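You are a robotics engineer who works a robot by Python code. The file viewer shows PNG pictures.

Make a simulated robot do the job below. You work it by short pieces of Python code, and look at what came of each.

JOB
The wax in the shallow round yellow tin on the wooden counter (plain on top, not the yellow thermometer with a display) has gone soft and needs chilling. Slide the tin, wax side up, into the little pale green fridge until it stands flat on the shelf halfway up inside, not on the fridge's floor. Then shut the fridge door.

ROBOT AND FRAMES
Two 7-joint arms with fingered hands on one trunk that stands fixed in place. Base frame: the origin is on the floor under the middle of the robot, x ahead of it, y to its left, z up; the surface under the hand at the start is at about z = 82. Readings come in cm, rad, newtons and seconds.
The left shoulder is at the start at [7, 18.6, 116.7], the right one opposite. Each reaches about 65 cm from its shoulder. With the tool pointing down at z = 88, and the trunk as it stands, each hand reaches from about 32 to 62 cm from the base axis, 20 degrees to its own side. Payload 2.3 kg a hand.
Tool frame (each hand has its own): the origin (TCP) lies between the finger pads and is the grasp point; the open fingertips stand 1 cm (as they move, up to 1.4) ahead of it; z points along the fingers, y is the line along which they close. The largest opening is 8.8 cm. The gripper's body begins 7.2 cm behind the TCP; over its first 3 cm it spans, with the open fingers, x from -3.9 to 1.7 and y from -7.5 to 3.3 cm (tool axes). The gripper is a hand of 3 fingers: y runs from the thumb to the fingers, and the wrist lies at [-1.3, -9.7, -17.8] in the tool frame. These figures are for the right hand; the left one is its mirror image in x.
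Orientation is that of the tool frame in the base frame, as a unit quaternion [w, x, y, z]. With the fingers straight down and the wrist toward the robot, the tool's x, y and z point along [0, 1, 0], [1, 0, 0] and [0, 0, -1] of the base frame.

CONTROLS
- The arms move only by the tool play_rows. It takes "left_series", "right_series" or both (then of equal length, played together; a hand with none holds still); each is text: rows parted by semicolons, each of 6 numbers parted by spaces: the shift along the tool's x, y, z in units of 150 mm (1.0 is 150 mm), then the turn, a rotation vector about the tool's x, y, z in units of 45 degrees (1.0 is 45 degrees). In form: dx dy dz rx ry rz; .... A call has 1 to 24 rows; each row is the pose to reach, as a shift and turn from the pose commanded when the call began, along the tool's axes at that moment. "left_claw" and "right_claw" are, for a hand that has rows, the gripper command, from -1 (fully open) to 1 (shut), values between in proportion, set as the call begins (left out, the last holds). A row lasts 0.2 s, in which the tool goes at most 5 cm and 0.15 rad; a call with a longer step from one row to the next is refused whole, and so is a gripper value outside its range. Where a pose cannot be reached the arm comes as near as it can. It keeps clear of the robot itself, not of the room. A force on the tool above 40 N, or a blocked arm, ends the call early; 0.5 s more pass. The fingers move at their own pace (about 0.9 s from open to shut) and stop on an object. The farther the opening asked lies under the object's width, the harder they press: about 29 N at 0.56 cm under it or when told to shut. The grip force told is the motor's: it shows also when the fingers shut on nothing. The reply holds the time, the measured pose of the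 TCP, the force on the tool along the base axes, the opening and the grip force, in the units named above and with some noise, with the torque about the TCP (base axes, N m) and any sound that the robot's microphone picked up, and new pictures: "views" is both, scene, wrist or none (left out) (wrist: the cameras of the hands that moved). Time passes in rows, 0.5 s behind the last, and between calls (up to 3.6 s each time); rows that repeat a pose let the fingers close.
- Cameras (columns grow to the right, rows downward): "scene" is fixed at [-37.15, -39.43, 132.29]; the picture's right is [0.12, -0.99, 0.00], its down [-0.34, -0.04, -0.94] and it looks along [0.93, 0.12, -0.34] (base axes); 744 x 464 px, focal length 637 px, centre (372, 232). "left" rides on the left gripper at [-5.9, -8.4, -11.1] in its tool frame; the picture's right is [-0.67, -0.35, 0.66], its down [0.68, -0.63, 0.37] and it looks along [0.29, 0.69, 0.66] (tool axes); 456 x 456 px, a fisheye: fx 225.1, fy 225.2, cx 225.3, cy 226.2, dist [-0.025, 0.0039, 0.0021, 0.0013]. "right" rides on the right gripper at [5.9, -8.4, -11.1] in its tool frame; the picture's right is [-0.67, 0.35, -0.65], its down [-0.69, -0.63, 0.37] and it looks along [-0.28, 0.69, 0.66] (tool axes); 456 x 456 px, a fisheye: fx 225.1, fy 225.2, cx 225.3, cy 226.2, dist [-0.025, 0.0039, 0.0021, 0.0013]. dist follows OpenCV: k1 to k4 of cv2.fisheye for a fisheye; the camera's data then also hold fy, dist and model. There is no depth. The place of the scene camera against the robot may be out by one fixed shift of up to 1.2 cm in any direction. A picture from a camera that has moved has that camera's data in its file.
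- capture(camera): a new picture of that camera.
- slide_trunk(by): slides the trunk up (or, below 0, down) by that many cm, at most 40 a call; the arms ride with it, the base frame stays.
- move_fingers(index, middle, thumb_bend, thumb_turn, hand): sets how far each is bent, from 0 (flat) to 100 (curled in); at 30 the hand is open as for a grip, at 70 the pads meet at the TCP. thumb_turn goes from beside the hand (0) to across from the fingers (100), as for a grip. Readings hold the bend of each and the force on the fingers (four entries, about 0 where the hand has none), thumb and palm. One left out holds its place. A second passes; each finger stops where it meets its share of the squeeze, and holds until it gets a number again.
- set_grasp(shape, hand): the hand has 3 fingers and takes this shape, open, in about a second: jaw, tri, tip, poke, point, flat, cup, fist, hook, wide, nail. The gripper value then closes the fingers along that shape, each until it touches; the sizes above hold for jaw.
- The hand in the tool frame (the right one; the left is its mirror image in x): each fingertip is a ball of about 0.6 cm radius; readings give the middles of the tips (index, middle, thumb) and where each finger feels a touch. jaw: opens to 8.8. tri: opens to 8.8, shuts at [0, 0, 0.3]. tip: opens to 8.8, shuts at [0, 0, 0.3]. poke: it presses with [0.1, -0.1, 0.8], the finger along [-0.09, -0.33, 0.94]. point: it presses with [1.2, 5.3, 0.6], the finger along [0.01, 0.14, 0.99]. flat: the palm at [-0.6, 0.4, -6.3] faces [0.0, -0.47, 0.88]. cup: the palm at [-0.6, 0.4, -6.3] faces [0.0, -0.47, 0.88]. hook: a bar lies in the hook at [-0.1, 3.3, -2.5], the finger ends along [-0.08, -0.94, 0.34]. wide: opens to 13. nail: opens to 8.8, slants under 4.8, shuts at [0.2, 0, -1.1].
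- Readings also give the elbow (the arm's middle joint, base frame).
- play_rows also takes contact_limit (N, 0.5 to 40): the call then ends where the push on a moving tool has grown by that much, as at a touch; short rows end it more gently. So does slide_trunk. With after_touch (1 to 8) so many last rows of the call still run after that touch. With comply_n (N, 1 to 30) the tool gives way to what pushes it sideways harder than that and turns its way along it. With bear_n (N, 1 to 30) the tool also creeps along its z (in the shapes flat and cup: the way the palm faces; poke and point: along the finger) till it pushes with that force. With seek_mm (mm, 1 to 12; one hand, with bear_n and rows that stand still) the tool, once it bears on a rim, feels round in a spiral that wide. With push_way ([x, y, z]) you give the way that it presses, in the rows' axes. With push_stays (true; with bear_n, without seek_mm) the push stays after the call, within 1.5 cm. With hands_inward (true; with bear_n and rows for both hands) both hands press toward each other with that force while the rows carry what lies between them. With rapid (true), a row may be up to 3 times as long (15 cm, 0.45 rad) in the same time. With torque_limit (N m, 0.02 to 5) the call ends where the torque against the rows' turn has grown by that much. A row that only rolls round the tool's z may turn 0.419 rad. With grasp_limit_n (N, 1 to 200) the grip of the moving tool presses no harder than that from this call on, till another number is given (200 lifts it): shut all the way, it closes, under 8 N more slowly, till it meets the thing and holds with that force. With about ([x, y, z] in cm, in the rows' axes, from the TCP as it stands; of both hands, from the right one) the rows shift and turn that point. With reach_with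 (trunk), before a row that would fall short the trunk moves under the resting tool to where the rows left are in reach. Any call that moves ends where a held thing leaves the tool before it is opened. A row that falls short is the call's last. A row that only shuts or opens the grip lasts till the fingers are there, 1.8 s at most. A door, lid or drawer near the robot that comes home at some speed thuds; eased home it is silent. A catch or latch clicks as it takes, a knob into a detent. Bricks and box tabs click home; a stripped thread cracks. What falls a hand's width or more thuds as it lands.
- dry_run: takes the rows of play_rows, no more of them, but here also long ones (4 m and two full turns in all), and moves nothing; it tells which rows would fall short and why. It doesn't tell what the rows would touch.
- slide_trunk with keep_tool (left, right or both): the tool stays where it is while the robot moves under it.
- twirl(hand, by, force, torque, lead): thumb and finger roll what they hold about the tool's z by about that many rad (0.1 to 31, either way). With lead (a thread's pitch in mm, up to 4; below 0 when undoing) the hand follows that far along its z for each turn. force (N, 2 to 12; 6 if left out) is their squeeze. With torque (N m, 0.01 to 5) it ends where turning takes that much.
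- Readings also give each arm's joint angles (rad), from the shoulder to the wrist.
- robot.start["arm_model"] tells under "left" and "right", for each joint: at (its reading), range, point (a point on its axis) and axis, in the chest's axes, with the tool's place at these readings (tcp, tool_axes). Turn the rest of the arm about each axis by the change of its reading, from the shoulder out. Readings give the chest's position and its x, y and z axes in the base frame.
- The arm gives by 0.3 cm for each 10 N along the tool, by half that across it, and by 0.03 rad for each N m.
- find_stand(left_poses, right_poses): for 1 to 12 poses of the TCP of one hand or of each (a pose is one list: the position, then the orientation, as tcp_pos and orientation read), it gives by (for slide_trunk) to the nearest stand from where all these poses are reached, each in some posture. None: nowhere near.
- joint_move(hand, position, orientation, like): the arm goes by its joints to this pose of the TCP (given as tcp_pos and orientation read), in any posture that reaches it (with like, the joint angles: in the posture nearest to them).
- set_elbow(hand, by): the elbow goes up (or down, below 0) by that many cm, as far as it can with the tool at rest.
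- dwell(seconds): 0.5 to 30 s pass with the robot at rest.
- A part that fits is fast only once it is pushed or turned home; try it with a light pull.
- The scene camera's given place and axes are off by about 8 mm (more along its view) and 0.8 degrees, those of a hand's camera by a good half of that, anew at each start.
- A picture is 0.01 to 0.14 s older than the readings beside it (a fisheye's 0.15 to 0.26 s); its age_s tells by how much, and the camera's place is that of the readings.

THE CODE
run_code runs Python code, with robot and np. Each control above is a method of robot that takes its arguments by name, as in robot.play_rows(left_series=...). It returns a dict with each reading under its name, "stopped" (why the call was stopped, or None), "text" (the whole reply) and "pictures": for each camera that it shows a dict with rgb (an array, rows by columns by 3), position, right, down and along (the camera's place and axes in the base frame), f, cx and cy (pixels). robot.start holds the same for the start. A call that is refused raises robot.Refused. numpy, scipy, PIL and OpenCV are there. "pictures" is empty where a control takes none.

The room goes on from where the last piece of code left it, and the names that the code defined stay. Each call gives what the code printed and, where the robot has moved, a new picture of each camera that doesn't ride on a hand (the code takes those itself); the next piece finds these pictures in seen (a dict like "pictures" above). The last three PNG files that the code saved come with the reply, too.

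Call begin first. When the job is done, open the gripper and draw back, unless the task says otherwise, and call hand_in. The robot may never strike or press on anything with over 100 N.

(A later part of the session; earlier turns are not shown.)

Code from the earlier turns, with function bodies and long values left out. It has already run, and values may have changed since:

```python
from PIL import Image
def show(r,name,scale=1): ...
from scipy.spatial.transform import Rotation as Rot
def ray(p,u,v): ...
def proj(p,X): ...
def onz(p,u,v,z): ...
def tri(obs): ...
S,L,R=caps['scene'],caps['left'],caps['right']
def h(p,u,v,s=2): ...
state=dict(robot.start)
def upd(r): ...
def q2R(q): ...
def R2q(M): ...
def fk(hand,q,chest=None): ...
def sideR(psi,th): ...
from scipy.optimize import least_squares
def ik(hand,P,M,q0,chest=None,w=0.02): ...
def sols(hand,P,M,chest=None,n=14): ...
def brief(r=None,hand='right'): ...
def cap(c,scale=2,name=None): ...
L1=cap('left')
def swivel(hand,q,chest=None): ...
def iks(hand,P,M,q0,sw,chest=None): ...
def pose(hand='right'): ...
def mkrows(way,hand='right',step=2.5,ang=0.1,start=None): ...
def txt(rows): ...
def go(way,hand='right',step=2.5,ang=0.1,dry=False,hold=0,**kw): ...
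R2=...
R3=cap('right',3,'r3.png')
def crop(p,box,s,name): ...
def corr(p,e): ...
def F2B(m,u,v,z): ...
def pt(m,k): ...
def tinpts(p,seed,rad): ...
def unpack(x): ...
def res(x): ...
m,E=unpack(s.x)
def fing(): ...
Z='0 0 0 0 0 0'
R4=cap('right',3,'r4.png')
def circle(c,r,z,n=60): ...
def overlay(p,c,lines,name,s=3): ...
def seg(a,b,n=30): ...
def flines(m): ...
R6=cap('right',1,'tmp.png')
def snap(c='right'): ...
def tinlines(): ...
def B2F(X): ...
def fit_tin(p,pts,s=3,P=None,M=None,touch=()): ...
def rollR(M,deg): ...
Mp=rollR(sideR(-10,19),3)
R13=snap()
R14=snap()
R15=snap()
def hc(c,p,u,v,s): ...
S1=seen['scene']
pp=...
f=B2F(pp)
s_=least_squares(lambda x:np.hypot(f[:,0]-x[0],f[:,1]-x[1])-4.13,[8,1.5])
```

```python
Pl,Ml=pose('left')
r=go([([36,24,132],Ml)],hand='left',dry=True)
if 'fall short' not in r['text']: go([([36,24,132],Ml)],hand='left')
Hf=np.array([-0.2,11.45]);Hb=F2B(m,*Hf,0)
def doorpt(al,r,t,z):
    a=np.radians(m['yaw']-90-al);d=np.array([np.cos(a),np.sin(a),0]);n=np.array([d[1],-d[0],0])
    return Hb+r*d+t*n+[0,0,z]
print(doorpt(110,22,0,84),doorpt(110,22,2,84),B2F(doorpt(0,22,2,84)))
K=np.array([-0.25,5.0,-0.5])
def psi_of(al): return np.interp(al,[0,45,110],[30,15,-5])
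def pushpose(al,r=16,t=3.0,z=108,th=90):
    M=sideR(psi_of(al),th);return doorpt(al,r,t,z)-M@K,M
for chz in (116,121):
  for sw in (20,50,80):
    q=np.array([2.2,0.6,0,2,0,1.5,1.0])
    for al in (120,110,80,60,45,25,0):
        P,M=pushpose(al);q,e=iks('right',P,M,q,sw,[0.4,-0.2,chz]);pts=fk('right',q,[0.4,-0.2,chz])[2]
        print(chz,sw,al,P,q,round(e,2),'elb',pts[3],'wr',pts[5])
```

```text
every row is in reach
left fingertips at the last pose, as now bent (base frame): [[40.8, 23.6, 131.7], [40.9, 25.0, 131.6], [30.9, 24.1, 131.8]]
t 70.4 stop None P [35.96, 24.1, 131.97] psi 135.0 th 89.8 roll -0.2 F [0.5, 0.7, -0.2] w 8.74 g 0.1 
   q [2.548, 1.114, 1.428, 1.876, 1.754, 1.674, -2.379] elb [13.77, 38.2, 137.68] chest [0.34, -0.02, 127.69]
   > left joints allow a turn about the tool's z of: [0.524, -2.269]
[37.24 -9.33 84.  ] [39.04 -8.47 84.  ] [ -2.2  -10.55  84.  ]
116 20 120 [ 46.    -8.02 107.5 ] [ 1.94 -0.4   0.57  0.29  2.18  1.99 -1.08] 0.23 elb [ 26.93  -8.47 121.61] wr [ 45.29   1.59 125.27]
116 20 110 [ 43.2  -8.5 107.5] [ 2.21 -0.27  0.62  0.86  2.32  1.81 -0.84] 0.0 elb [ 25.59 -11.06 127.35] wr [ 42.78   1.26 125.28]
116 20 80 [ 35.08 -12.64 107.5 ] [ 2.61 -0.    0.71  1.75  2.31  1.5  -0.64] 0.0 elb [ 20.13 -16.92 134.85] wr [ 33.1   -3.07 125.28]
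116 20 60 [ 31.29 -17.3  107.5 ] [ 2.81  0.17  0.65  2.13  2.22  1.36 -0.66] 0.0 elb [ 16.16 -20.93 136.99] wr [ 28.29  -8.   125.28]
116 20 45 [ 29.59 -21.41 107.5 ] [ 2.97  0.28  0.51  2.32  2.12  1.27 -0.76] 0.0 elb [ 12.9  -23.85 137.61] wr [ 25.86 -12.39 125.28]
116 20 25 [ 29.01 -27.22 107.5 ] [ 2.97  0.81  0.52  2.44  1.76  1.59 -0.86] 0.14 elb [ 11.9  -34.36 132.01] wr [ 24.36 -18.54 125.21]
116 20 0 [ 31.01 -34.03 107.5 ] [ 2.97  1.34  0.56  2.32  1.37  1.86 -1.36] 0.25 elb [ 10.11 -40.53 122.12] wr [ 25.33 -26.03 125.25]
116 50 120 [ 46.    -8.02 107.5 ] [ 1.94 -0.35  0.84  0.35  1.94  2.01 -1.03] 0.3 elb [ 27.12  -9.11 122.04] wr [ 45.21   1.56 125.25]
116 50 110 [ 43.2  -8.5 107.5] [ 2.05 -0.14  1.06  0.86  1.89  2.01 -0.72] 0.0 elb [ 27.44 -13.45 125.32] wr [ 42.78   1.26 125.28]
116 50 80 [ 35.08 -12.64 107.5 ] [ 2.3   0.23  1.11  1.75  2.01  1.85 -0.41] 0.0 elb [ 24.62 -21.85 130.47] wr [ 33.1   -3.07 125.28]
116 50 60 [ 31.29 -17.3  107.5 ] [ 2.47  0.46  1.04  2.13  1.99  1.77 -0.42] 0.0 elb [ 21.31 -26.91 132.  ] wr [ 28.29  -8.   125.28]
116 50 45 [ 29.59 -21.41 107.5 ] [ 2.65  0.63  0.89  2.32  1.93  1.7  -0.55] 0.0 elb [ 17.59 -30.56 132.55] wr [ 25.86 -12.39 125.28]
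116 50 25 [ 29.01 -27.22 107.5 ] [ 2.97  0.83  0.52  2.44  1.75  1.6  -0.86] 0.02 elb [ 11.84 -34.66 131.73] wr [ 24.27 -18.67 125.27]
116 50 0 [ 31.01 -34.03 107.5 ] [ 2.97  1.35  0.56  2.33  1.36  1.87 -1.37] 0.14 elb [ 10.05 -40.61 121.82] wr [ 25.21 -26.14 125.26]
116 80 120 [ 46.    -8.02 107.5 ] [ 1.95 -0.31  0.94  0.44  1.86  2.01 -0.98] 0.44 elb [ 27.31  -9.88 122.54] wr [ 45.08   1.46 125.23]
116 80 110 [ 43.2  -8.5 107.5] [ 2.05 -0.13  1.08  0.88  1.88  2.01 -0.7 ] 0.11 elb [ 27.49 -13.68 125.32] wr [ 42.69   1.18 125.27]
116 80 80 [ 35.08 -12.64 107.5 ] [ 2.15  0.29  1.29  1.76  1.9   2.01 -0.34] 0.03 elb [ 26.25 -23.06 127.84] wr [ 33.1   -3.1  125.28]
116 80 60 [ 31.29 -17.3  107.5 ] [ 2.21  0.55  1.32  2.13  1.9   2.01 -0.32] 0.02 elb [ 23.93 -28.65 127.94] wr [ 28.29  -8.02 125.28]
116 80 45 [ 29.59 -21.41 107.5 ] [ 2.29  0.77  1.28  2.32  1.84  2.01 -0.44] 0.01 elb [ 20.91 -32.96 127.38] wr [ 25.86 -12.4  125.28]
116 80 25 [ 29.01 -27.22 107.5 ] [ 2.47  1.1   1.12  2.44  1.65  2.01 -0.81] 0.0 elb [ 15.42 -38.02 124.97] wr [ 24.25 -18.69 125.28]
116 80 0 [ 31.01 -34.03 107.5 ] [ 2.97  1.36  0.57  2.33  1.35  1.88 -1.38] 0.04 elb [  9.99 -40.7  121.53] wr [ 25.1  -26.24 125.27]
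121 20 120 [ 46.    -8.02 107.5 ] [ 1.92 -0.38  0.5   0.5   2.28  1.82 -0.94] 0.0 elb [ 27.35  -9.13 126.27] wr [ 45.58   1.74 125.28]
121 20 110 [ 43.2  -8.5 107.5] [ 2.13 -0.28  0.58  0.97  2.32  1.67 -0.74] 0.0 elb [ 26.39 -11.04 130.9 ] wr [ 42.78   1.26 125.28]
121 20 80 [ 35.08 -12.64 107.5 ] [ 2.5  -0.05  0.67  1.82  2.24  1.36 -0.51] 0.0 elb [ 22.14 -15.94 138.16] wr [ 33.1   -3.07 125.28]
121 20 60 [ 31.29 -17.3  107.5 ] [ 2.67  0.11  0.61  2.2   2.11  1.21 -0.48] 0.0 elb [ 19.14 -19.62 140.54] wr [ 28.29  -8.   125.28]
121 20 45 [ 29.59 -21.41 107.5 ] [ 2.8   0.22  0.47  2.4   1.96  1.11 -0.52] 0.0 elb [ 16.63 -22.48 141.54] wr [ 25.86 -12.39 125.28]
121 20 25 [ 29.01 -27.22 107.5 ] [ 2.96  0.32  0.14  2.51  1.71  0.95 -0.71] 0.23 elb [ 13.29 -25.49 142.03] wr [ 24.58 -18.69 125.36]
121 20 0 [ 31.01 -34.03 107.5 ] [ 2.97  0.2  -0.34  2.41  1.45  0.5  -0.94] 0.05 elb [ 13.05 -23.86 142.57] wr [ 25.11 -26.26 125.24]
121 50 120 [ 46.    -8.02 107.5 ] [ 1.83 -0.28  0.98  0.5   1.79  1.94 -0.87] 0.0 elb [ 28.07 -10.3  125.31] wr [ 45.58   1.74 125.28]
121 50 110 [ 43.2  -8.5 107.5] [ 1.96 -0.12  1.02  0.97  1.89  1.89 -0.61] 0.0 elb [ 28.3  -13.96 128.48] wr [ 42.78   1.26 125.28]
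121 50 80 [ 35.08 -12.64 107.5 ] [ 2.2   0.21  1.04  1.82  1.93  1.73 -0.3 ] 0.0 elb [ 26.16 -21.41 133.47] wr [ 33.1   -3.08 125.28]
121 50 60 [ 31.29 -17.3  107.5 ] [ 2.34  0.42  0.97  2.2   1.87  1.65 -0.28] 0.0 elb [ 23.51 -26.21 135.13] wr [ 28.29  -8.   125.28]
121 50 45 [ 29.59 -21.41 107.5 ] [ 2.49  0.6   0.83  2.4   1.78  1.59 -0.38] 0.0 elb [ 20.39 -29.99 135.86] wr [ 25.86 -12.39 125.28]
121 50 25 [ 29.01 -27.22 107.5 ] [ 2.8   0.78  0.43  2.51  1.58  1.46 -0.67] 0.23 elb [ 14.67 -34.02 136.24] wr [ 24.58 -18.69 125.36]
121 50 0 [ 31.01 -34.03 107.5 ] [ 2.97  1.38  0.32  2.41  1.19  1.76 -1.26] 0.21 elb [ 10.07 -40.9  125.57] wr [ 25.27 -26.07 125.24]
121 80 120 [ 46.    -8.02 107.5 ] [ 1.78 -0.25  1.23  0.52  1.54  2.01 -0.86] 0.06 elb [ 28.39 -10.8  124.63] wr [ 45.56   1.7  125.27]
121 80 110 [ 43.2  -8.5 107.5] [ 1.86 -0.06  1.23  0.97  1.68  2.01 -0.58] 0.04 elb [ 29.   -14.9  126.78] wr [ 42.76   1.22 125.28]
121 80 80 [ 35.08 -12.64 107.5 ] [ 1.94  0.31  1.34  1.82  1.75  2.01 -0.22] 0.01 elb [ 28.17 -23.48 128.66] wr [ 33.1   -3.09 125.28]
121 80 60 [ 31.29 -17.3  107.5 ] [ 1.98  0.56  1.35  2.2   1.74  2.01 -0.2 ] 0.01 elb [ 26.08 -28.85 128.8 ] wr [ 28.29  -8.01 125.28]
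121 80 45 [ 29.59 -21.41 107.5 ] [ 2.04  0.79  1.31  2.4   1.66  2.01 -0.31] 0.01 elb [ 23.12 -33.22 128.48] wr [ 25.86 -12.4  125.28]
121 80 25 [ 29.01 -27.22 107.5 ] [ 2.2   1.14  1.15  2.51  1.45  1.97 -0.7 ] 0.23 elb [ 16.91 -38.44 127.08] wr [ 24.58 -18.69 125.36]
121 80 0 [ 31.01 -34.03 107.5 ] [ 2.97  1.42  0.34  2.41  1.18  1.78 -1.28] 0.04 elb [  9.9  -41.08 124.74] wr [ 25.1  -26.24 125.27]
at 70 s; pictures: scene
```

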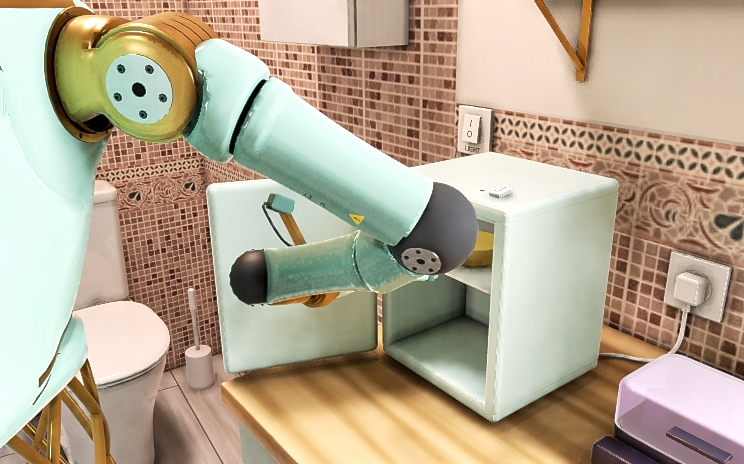

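```python
upd(robot.set_grasp(shape='jaw',hand='right'))
upd(robot.play_rows(right_series=';'.join([Z]*3),right_claw=0.7));fing()
wa=[([37.5,-30.5,108],sideR(0,8)),([39.5,-31,114],sideR(0,2)),([43,-31,118],sideR(0,15))]
wb=[([43,-26,119],sideR(0,50)),([41,-18,117],sideR(5,90))]
q=np.array(state['right_joint angles'])
for P,M in wa+wb+[([44,-8,115],sideR(5,90))]:
    q,e=ik('right',np.array(P,float),M,q);print(P,q,round(e,2),fk('right',q)[2][3],swivel('right',q))
r=go(wa+wb,dry=True,step=4,ang=0.14)
```

```text
w 1.25 bend [64.0, 63.0, 65.0, 100.0] tips [[0.42, 1.17, 0.33], [-0.94, 1.27, 0.34], [-0.04, -1.29, 0.32]] ff [0.1, 0.1, 0.1, 0.1, 0.0, 0.1]
[37.5, -30.5, 108] [ 0.19  1.14  2.04  2.28 -0.76  1.75  0.22] 0.0 [ 10.23 -38.3  116.68] 92.02122274610008
[39.5, -31, 114] [ 0.29  1.2   2.13  2.38 -0.69  1.75  0.16] 0.0 [ 11.1  -39.03 118.44] 93.29639212274634
[43, -31, 118] [ 0.58  1.19  2.31  2.43 -0.18  1.77 -0.22] 0.0 [ 13.79 -39.01 120.14] 101.68818392776254
[43, -26, 119] [ 1.79  0.95  1.51  2.2   0.91  2.01 -0.28] 0.0 [ 21.82 -35.65 130.97] 87.05006584225066
[41, -18, 117] [ 1.99  0.44  1.29  1.59  1.58  2.01 -0.65] 0.0 [ 27.02 -26.05 136.  ] 70.79937943193362
[44, -8, 115] [ 1.87 -0.04  1.29  1.04  1.57  1.99 -0.71] 0.0 [ 28.96 -15.29 133.76] 67.33611308739147
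every row is in reach
right fingertips at the last pose, as now bent (base frame): [[41.6, -19.3, 116.8], [40.2, -19.5, 116.7], [40.8, -16.8, 116.8]]
at 74 s; pictures: scene
```

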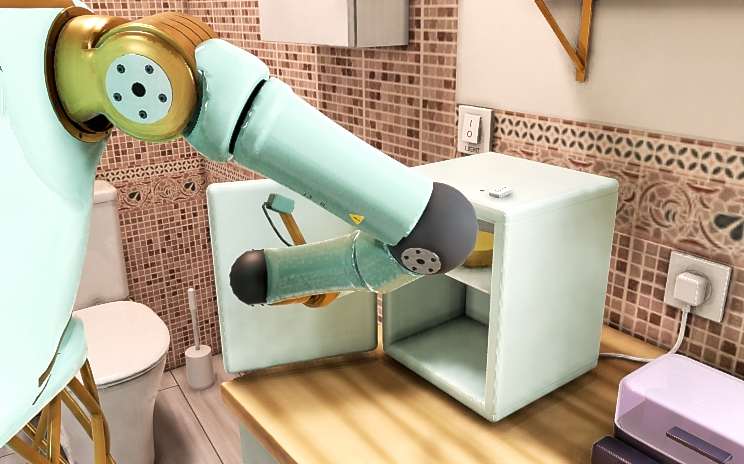

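```python
go(wa,step=1.5,ang=0.08)
if not state['stopped']: go(wb,step=2,ang=0.08)
if not state['stopped']:
    upd(robot.set_elbow(hand='right',by=5));brief();print(swivel('right',state['right_joint angles']))
    go([([43,-9,116],sideR(5,90))],hold=2,right_claw=-1)
def dlines(al,t1=2.0,w=22.8,z0=83,z1=110.9):
    return [seg(doorpt(al,0,t,z),doorpt(al,w,t,z)) for t in (0,t1) for z in (z0,z1)]+[seg(doorpt(al,r_,t,z0),doorpt(al,r_,t,z1)) for t in (0,t1) for r_ in (0,w)]
R16=snap();overlay(R16,'r',dlines(110),'r5.png')
```

```text
t 77.4 stop None P [43.01, -30.89, 117.98] psi 0.5 th 15.0 roll -0.2 F [0.5, 0.1, 0.2] w 1.25 g 0.0 
   q [0.661, 1.229, 2.194, 2.447, -0.164, 1.775, -0.157] elb [13.85, -39.26, 121.44] chest [0.46, -0.02, 128.05]
   > right joints allow a turn about the tool's z of: [2.967, -3.316]
t 81.7 stop None P [41.0, -18.18, 117.18] psi 2.4 th 89.8 roll 0.0 F [-0.3, -0.5, 0.6] w 1.25 g 0.0 
   q [2.176, 0.387, 1.042, 1.63, 1.742, 1.829, -0.634] elb [25.89, -25.4, 139.21] chest [0.55, 0.18, 127.86]
   > right joints allow a turn about the tool's z of: [1.222, -2.094]
t 82.7 stop None P [41.05, -18.04, 117.14] psi -16.0 th 89.6 roll 0.1 F [0.4, 0.4, 0.7] w 1.25 g 0.1 
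   q [2.456, 0.131, 0.585, 1.63, 2.087, 1.454, -0.77] elb [22.82, -20.33, 144.23] chest [0.57, 0.33, 127.73]
26.16680388883667
t 84.2 stop None P [43.01, -9.1, 115.9] psi 92.6 th 89.9 roll -0.1 F [0.2, -0.1, 0.4] w 8.46 g 0.0 
   q [2.26, -0.155, 0.705, 1.229, 2.182, 1.6, -0.766] elb [25.16, -13.82, 140.44] chest [0.56, 0.27, 127.74]
   > right joints allow a turn about the tool's z of: [0.524, -2.269]
at 84 s; pictures: scene, r5.png
```

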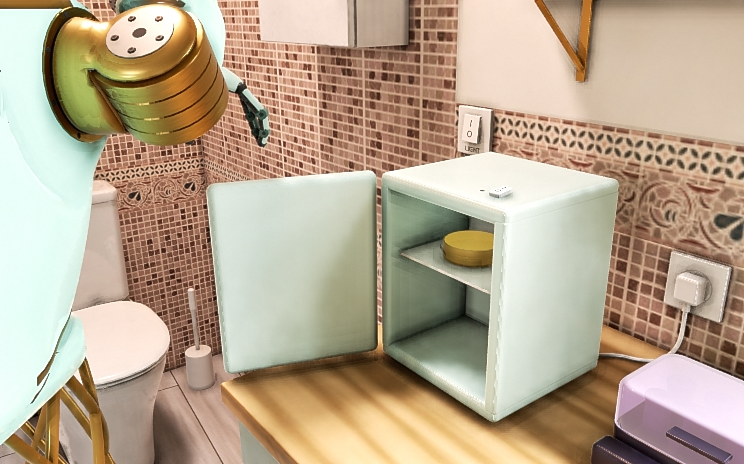

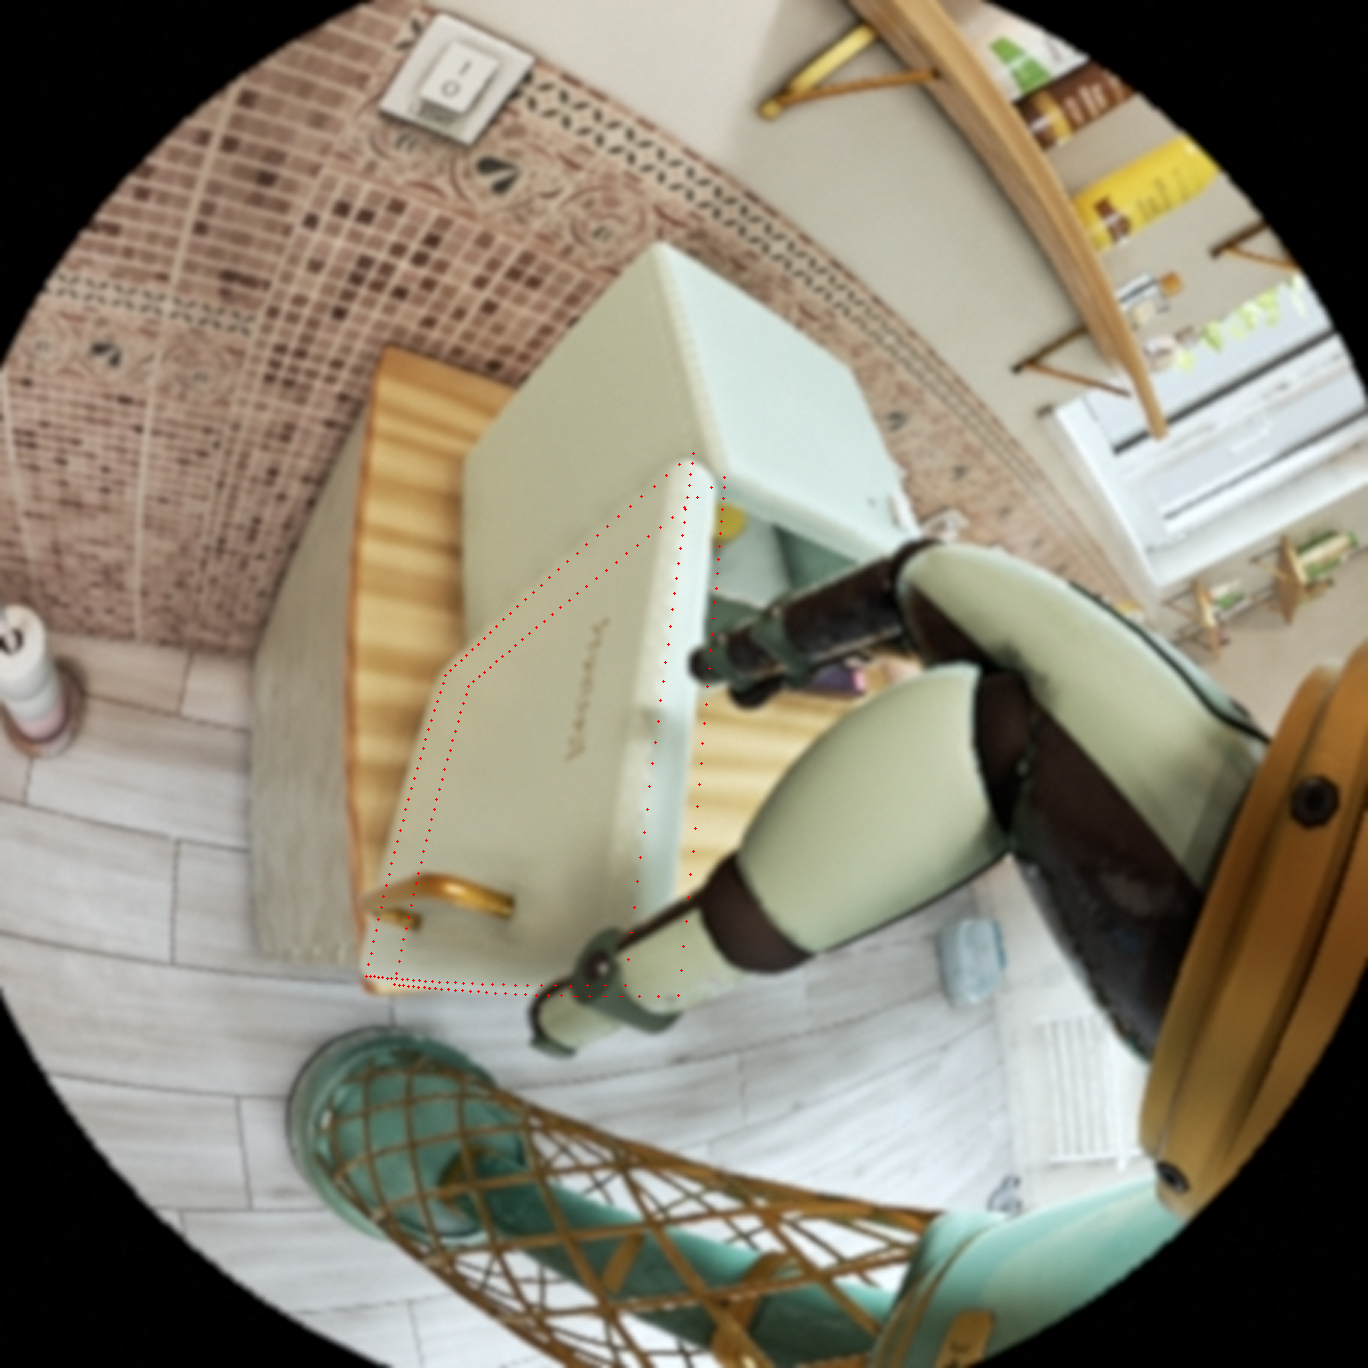

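```python
def onplane(ob,X0,n):
    o,d=ray(*ob);return o+d*((X0-o)@n)/(d@n)
def doorco(X,al):
    O=doorpt(al,0,0,0);return np.array([(X-O)@(doorpt(al,1,0,0)-O),(X-O)@(doorpt(al,0,1,0)-O),X[2]])
n110=doorpt(110,0,1,0)-doorpt(110,0,0,0)
for uv in [(512,908),(418,920)]: print('handle',doorco(onplane(hc('r',R16,*uv,3),doorpt(110,0,2.4,0),n110),110))
for uv in [(690,750),(680,870),(625,750),(605,870)]: print('top',doorco(onz(*hc('r',R16,*uv,3),110.4),110))
def psi_of(al): return 5.
P,M=pushpose(110,r=15,t=5.2,z=108);print(P)
r=go([(P+[0,0,8],M)],dry=True)
go([(P+[0,0,8],M)],step=1.5)
upd(robot.slide_trunk(by=-6.5,contact_limit=4));brief()
if not state['stopped']: go([(P,M)],step=0.5,contact_limit=4)
fing()
R17=snap();overlay(R17,'r',dlines(110,2.4),'r5.png')
arc=[pushpose(a,r=15,t=3.4) for a in np.linspace(110,0,23)]
go(arc,dry=True,step=5)
```

```text
handle [ 19.87   2.4  103.67]
handle [19.65  2.4  92.71]
top [ 14.31   0.11 110.4 ]
top [ 18.67   0.02 110.4 ]
top [ 15.41   2.77 110.4 ]
top [ 19.46   2.86 110.4 ]
[ 44.75  -8.42 107.5 ]
every row is in reach
right fingertips at the last pose, as now bent (base frame): [[45.6, -13.0, 115.3], [44.3, -13.5, 115.3], [44.3, -3.5, 115.5]]
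t 85.8 stop None P [44.82, -8.55, 115.55] psi -177.6 th 89.9 roll -0.0 F [-0.4, 0.6, -1.2] w 8.46 g 0.1 
   q [2.168, -0.209, 0.686, 1.037, 2.168, 1.651, -0.838] elb [26.36, -12.27, 138.56] chest [0.61, 0.32, 127.74]
   > right joints allow a turn about the tool's z of: [0.349, -2.269]
t 90.6 stop None P [44.71, -8.44, 109.0] psi -177.6 th 89.9 roll -0.0 F [0.5, 0.4, 0.9] w 8.46 g 0.1 
   q [2.173, -0.225, 0.654, 1.035, 2.197, 1.632, -0.846] elb [26.09, -11.98, 132.12] chest [0.65, 0.31, 121.47]
t 91.9 stop None P [44.66, -8.3, 107.51] psi -158.9 th 89.6 roll 0.1 F [0.3, -0.7, 0.1] w 8.46 g 0.0 
   q [2.145, -0.229, 0.648, 1.059, 2.183, 1.595, -0.82] elb [26.25, -12.35, 131.85] chest [0.67, 0.32, 121.47]
   > right joints allow a turn about the tool's z of: [0.349, -2.269]
   w 8.46 bend [33.0, 30.0, 32.0, 97.0] tips [[0.49, 4.58, 0.35], [-0.93, 5.05, 0.27], [0.01, -4.99, 0.11]] ff [0.0, 0.0, 0.0, 0.0, 0.1, 0.1]
every row is in reach
right fingertips at the last pose, as now bent (base frame): [[34.4, -37.1, 107.1], [33.1, -37.6, 107.1], [33.1, -27.6, 107.4]]
at 92 s; pictures: scene, r5.png
```

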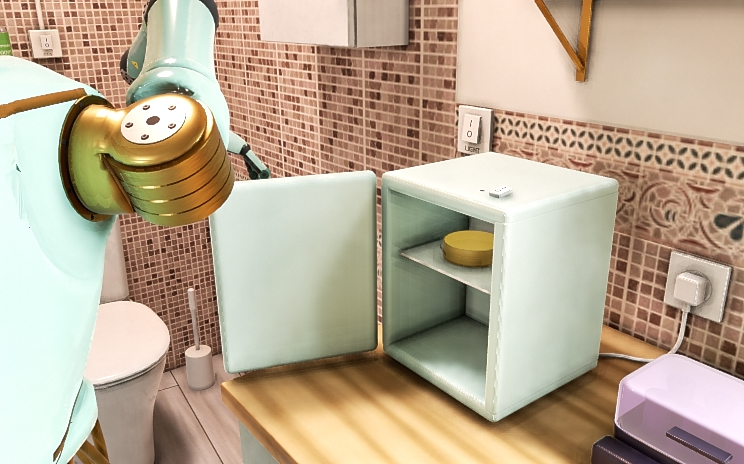

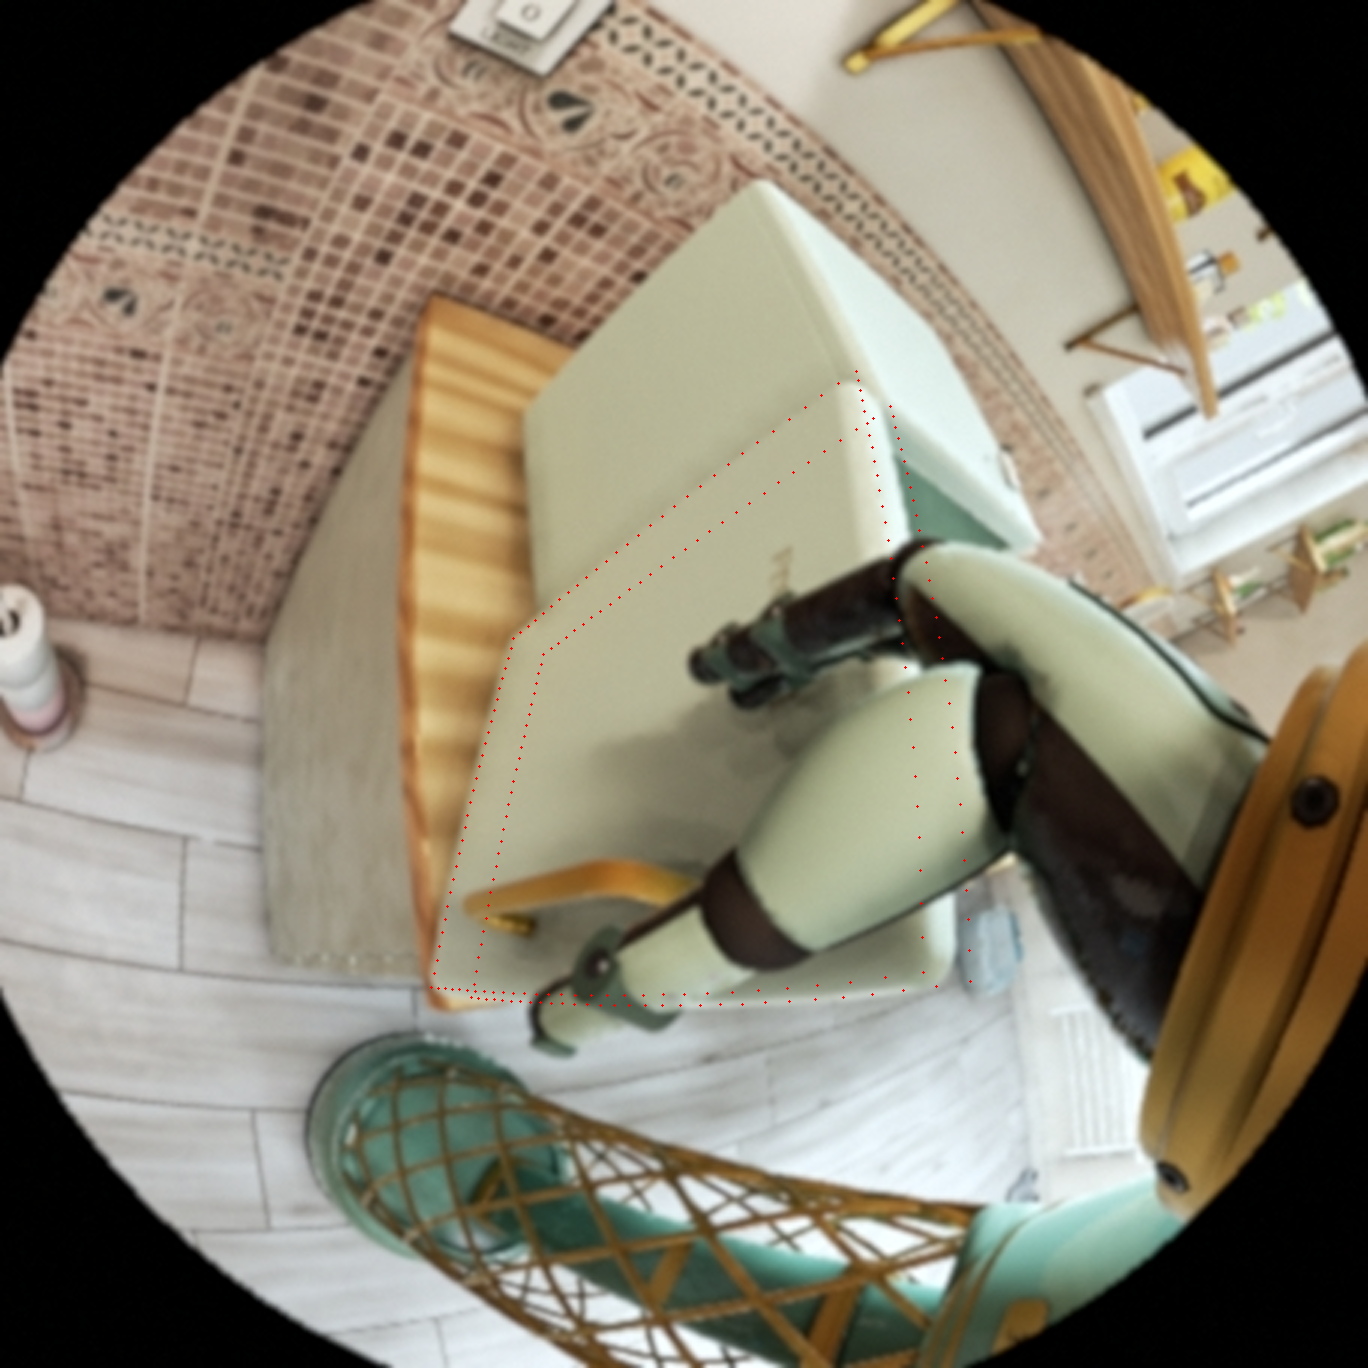

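```python
def arc(a0,a1,n,r=15,t=3.8): return [pushpose(a,r=r,t=t) for a in np.linspace(a0,a1,n+1)[1:]]
go(arc(115,88,14),contact_limit=8);fing();print(state.get('right_touch'))
if not state['stopped']:
    go(arc(88,55,16),contact_limit=8);fing();print(state.get('right_touch'))
R18=snap();overlay(R18,'r',dlines(55,2.4),'r5.png')
```

```text
t 96.0 stop None P [38.1, -11.31, 107.64] psi -24.2 th 89.7 roll 0.1 F [0.7, -0.5, 0.3] w 8.46 g 0.1 
   q [2.389, -0.068, 0.695, 1.653, 2.19, 1.431, -0.552] elb [23.64, -15.7, 136.69] chest [0.6, 0.27, 121.47]
   > right joints allow a turn about the tool's z of: [4.189, -1.92]
   w 8.46 bend [33.0, 30.0, 32.0, 97.0] tips [[0.49, 4.58, 0.35], [-0.93, 5.05, 0.27], [0.01, -4.99, 0.11]] ff [0.1, 0.0, 0.0, 0.0, 0.0, 0.0]
[[0.26, 3.94, 0.58], [-0.91, 4.2, 0.39], [-0.14, -4.07, 0.05]]
t 99.9 stop None P [32.39, -17.98, 107.34] psi -16.0 th 89.6 roll 0.1 F [0.3, -0.3, -0.1] w 8.46 g 0.1 
   q [2.608, 0.143, 0.606, 2.145, 2.101, 1.272, -0.424] elb [20.44, -20.51, 139.76] chest [0.49, 0.19, 121.25]
   > right joints allow a turn about the tool's z of: [3.665, -0.698]
   w 8.46 bend [33.0, 30.0, 32.0, 97.0] tips [[0.49, 4.58, 0.35], [-0.93, 5.05, 0.27], [0.01, -4.99, 0.11]] ff [0.0, 0.1, 0.1, 0.1, 0.1, 0.0]
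[[0.26, 3.94, 0.58], [-0.91, 4.2, 0.39], [-0.14, -4.07, 0.05]]
at 100 s; pictures: scene, r5.png
```

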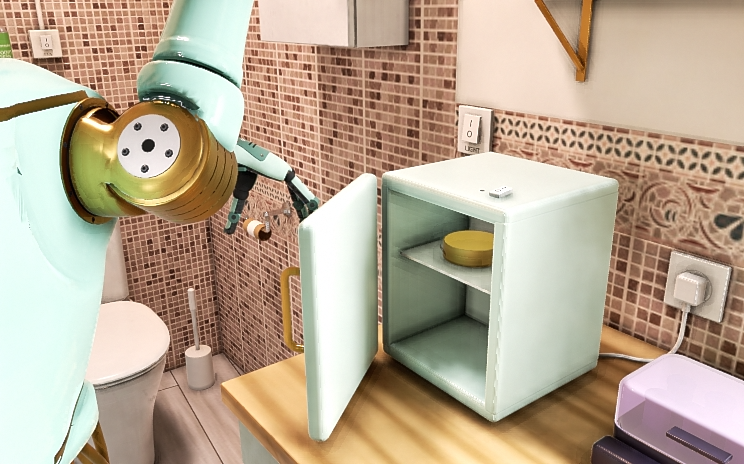

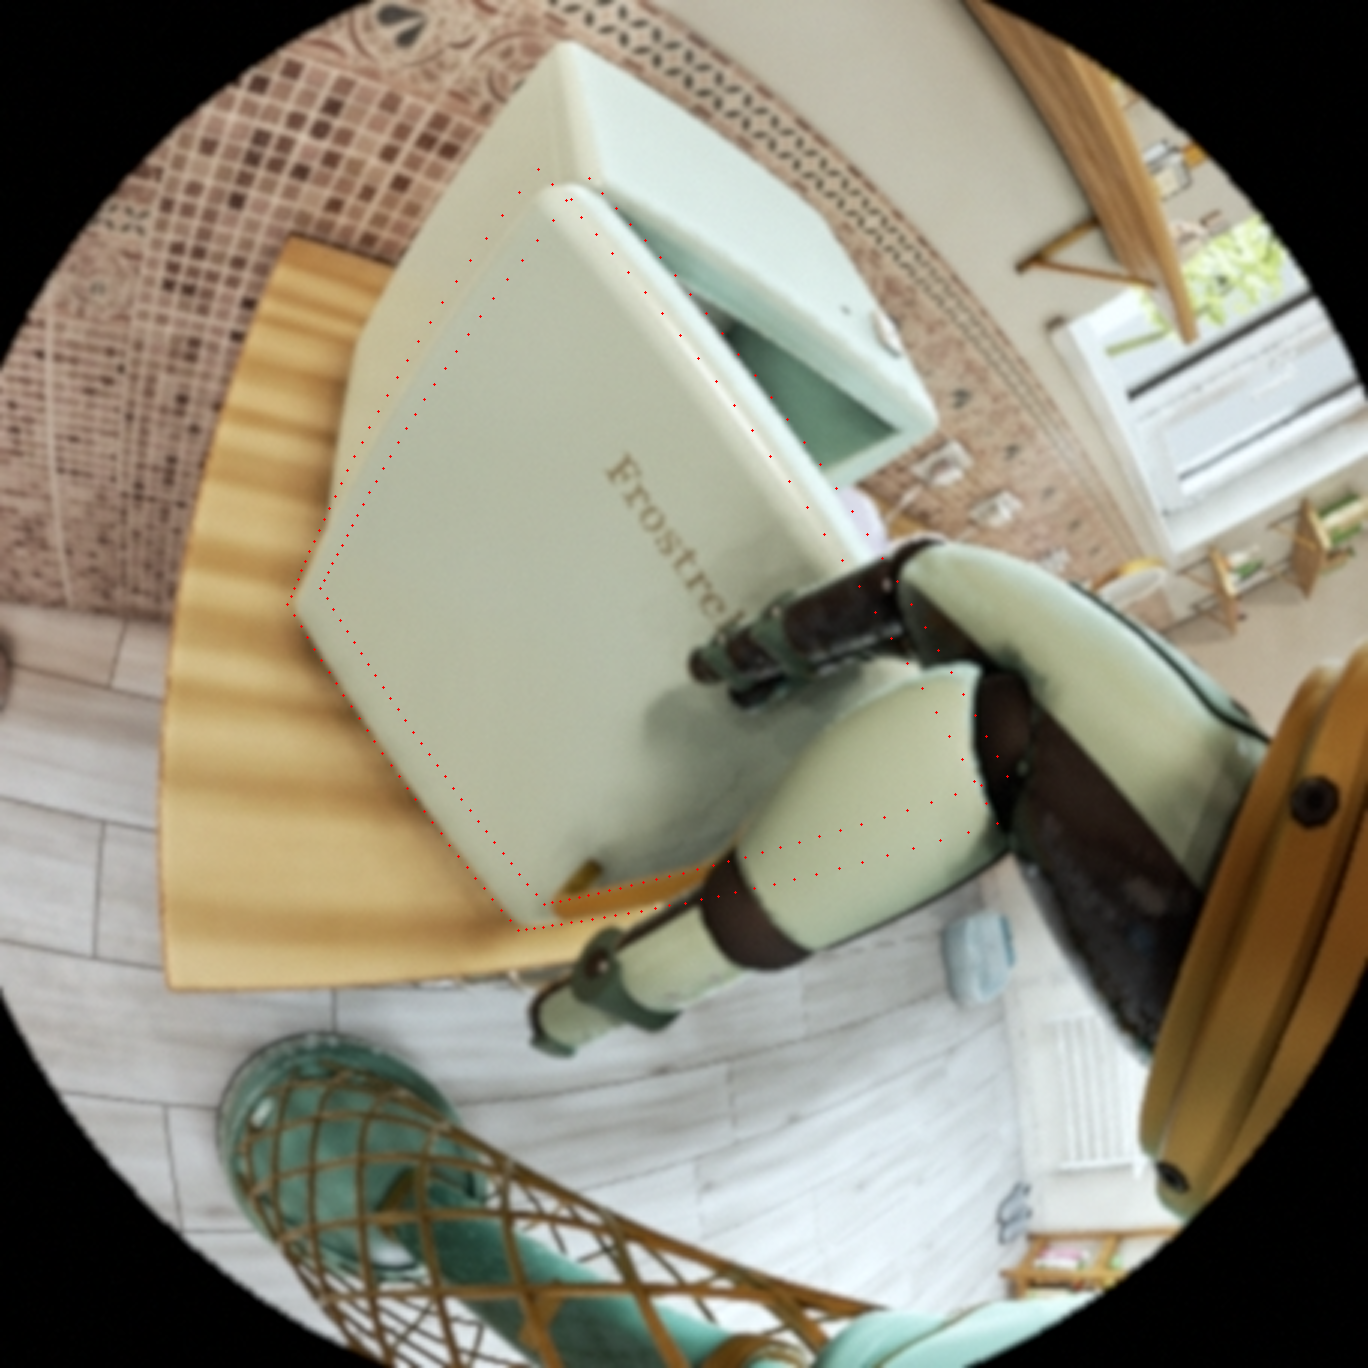

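```python
go(arc(55,10,20),contact_limit=6);fing()
if not state['stopped']:
    go(arc(10,-5,24),contact_limit=5);fing()
    upd(robot.dwell(seconds=0.6));print(state['right_mean force'])
P,M=pose();print('K in door frame',doorco(P+M@K,0))
R19=snap();overlay(R19,'r',dlines(0,2.4),'r5.png')
```

```text
t 105.7 stop None P [32.04, -29.68, 107.42] psi 148.8 th 89.6 roll -0.2 F [-0.2, 0.3, 0.5] w 8.46 g 0.1 
   q [2.773, 0.492, 0.209, 2.258, 1.768, 1.222, -0.653] elb [16.19, -29.08, 139.16] chest [0.41, 0.12, 121.33]
   > right joints allow a turn about the tool's z of: [3.316, -0.524]
   w 8.46 bend [33.0, 30.0, 32.0, 97.0] tips [[0.49, 4.58, 0.35], [-0.93, 5.05, 0.27], [0.01, -4.99, 0.11]] ff [0.0, 0.0, 0.0, 0.1, 0.0, 0.0]
t 110.8 stop stopped in row 23 (right hand): the force on the tool changed by as much as was asked; the commanded pose now lies on the row's line, as far along as the tool got P [33.47, -32.52, 107.5] psi 92.4 th 89.8 roll -0.2 F [-2.7, 5.8, -0.1] w 8.66 g 0.1 
   q [2.768, 0.564, 0.119, 2.15, 1.703, 1.203, -0.773] elb [16.28, -30.56, 138.57] chest [0.13, 0.57, 121.32]
   > right joints allow a turn about the tool's z of: [3.491, -0.349]
   > heard: click
   > stopped in row 23 (right hand): the force on the tool changed by as much as was asked; the commanded pose now lies on the row's line, as far along as the tool got
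   w 8.66 bend [33.0, 30.0, 33.0, 97.0] tips [[0.45, 4.62, 0.28], [-0.93, 5.05, 0.27], [0.01, -4.99, 0.11]] ff [7.0, 0.1, 0.1, 0.0, 0.0, 0.0]
[-4.31, 6.86, 0.92]
K in door frame [ 15.14   3.46 108.15]
at 111 s; pictures: scene, r5.png
```

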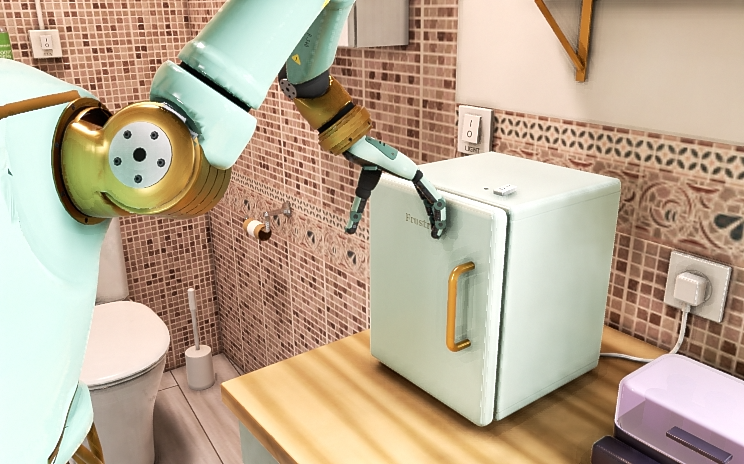

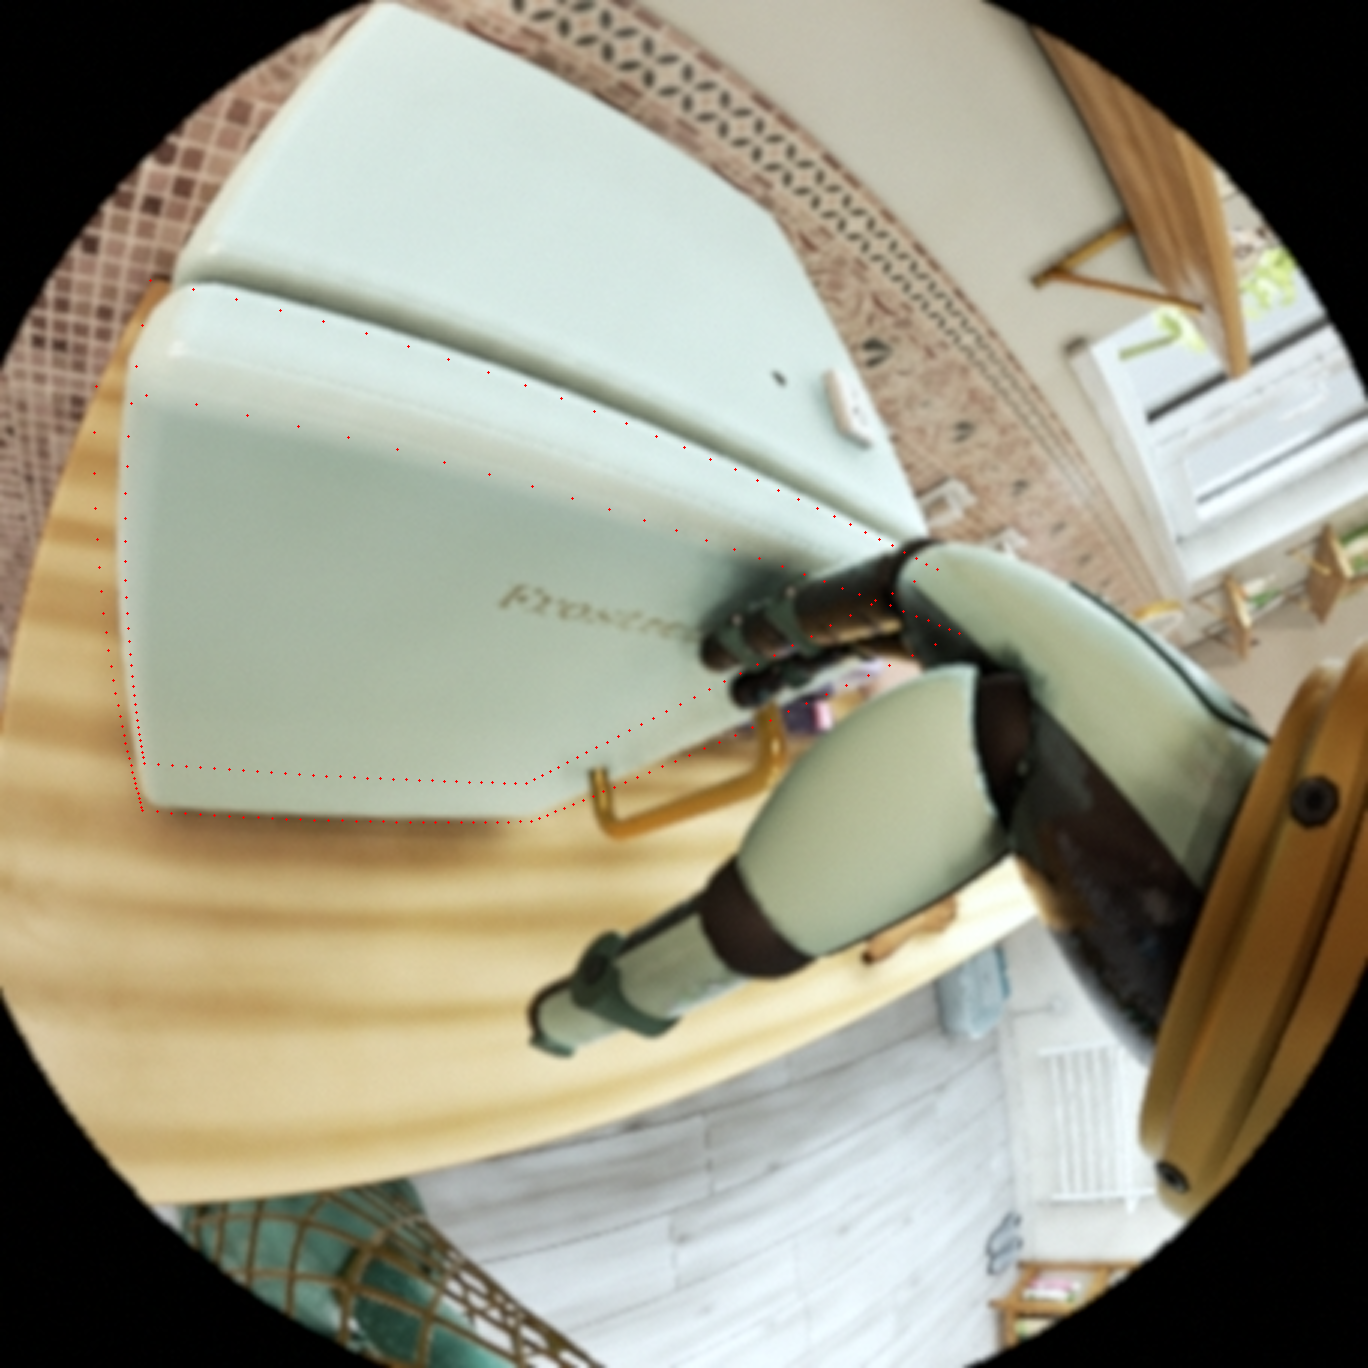

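```python
P,M=pose();n0=doorpt(0,0,1,0)-doorpt(0,0,0,0)
go([(P+1.2*n0,M)],step=0.1);fing()
go([(P+2.5*n0,M),(P+2.5*n0+[0,0,11],M)],step=1.5)
upd(robot.slide_trunk(by=4));brief()
r=upd(robot.dwell(seconds=2));print([l for l in r['text'].split('\n') if 'heard' in l])
R20=snap();overlay(R20,'r',dlines(0,2.4),'r5.png')
S20=snap('scene')
a=np.asarray(S['rgb'])[130:440,350:650];b=np.asarray(S20['rgb'])[130:440,350:650]
Image.fromarray(np.hstack([a,b]).astype(np.uint8)).resize((1800,930),Image.BICUBIC).save('cmp.png')
```

```text
t 114.2 stop None P [32.72, -32.01, 107.52] psi 47.6 th 89.8 roll -0.1 F [-0.6, 0.3, -1.0] w 8.78 g 0.2 
   q [2.796, 0.548, 0.131, 2.213, 1.71, 1.21, -0.728] elb [15.98, -30.3, 138.9] chest [0.46, 0.12, 121.33]
   > right joints allow a turn about the tool's z of: [3.491, -0.349]
   w 8.78 bend [30.0, 30.0, 30.0, 97.0] tips [[0.48, 4.9, 0.21], [-0.93, 5.05, 0.27], [0.01, -4.99, 0.11]] ff [0.0, 0.0, 0.1, 0.0, 0.0, 0.1]
t 116.5 stop None P [31.68, -30.73, 118.55] psi 92.3 th 89.8 roll -0.2 F [-0.3, -0.2, -0.1] w 8.78 g 0.2 
   q [2.972, 0.761, 0.518, 2.037, 1.862, 1.789, -0.976] elb [11.97, -33.66, 138.24] chest [0.42, 0.1, 121.31]
   > right joints allow a turn about the tool's z of: [1.745, -1.745]
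t 117.6 stop None P [31.49, -30.71, 122.59] psi 92.3 th 89.9 roll -0.1 F [-0.2, 0.6, -0.6] w 8.78 g 0.0 
   q [2.969, 0.761, 0.518, 2.039, 1.861, 1.789, -0.974] elb [11.83, -33.5, 142.07] chest [0.41, 0.02, 125.34]
[]
at 120 s; pictures: scene, r5.png, cmp.png
```

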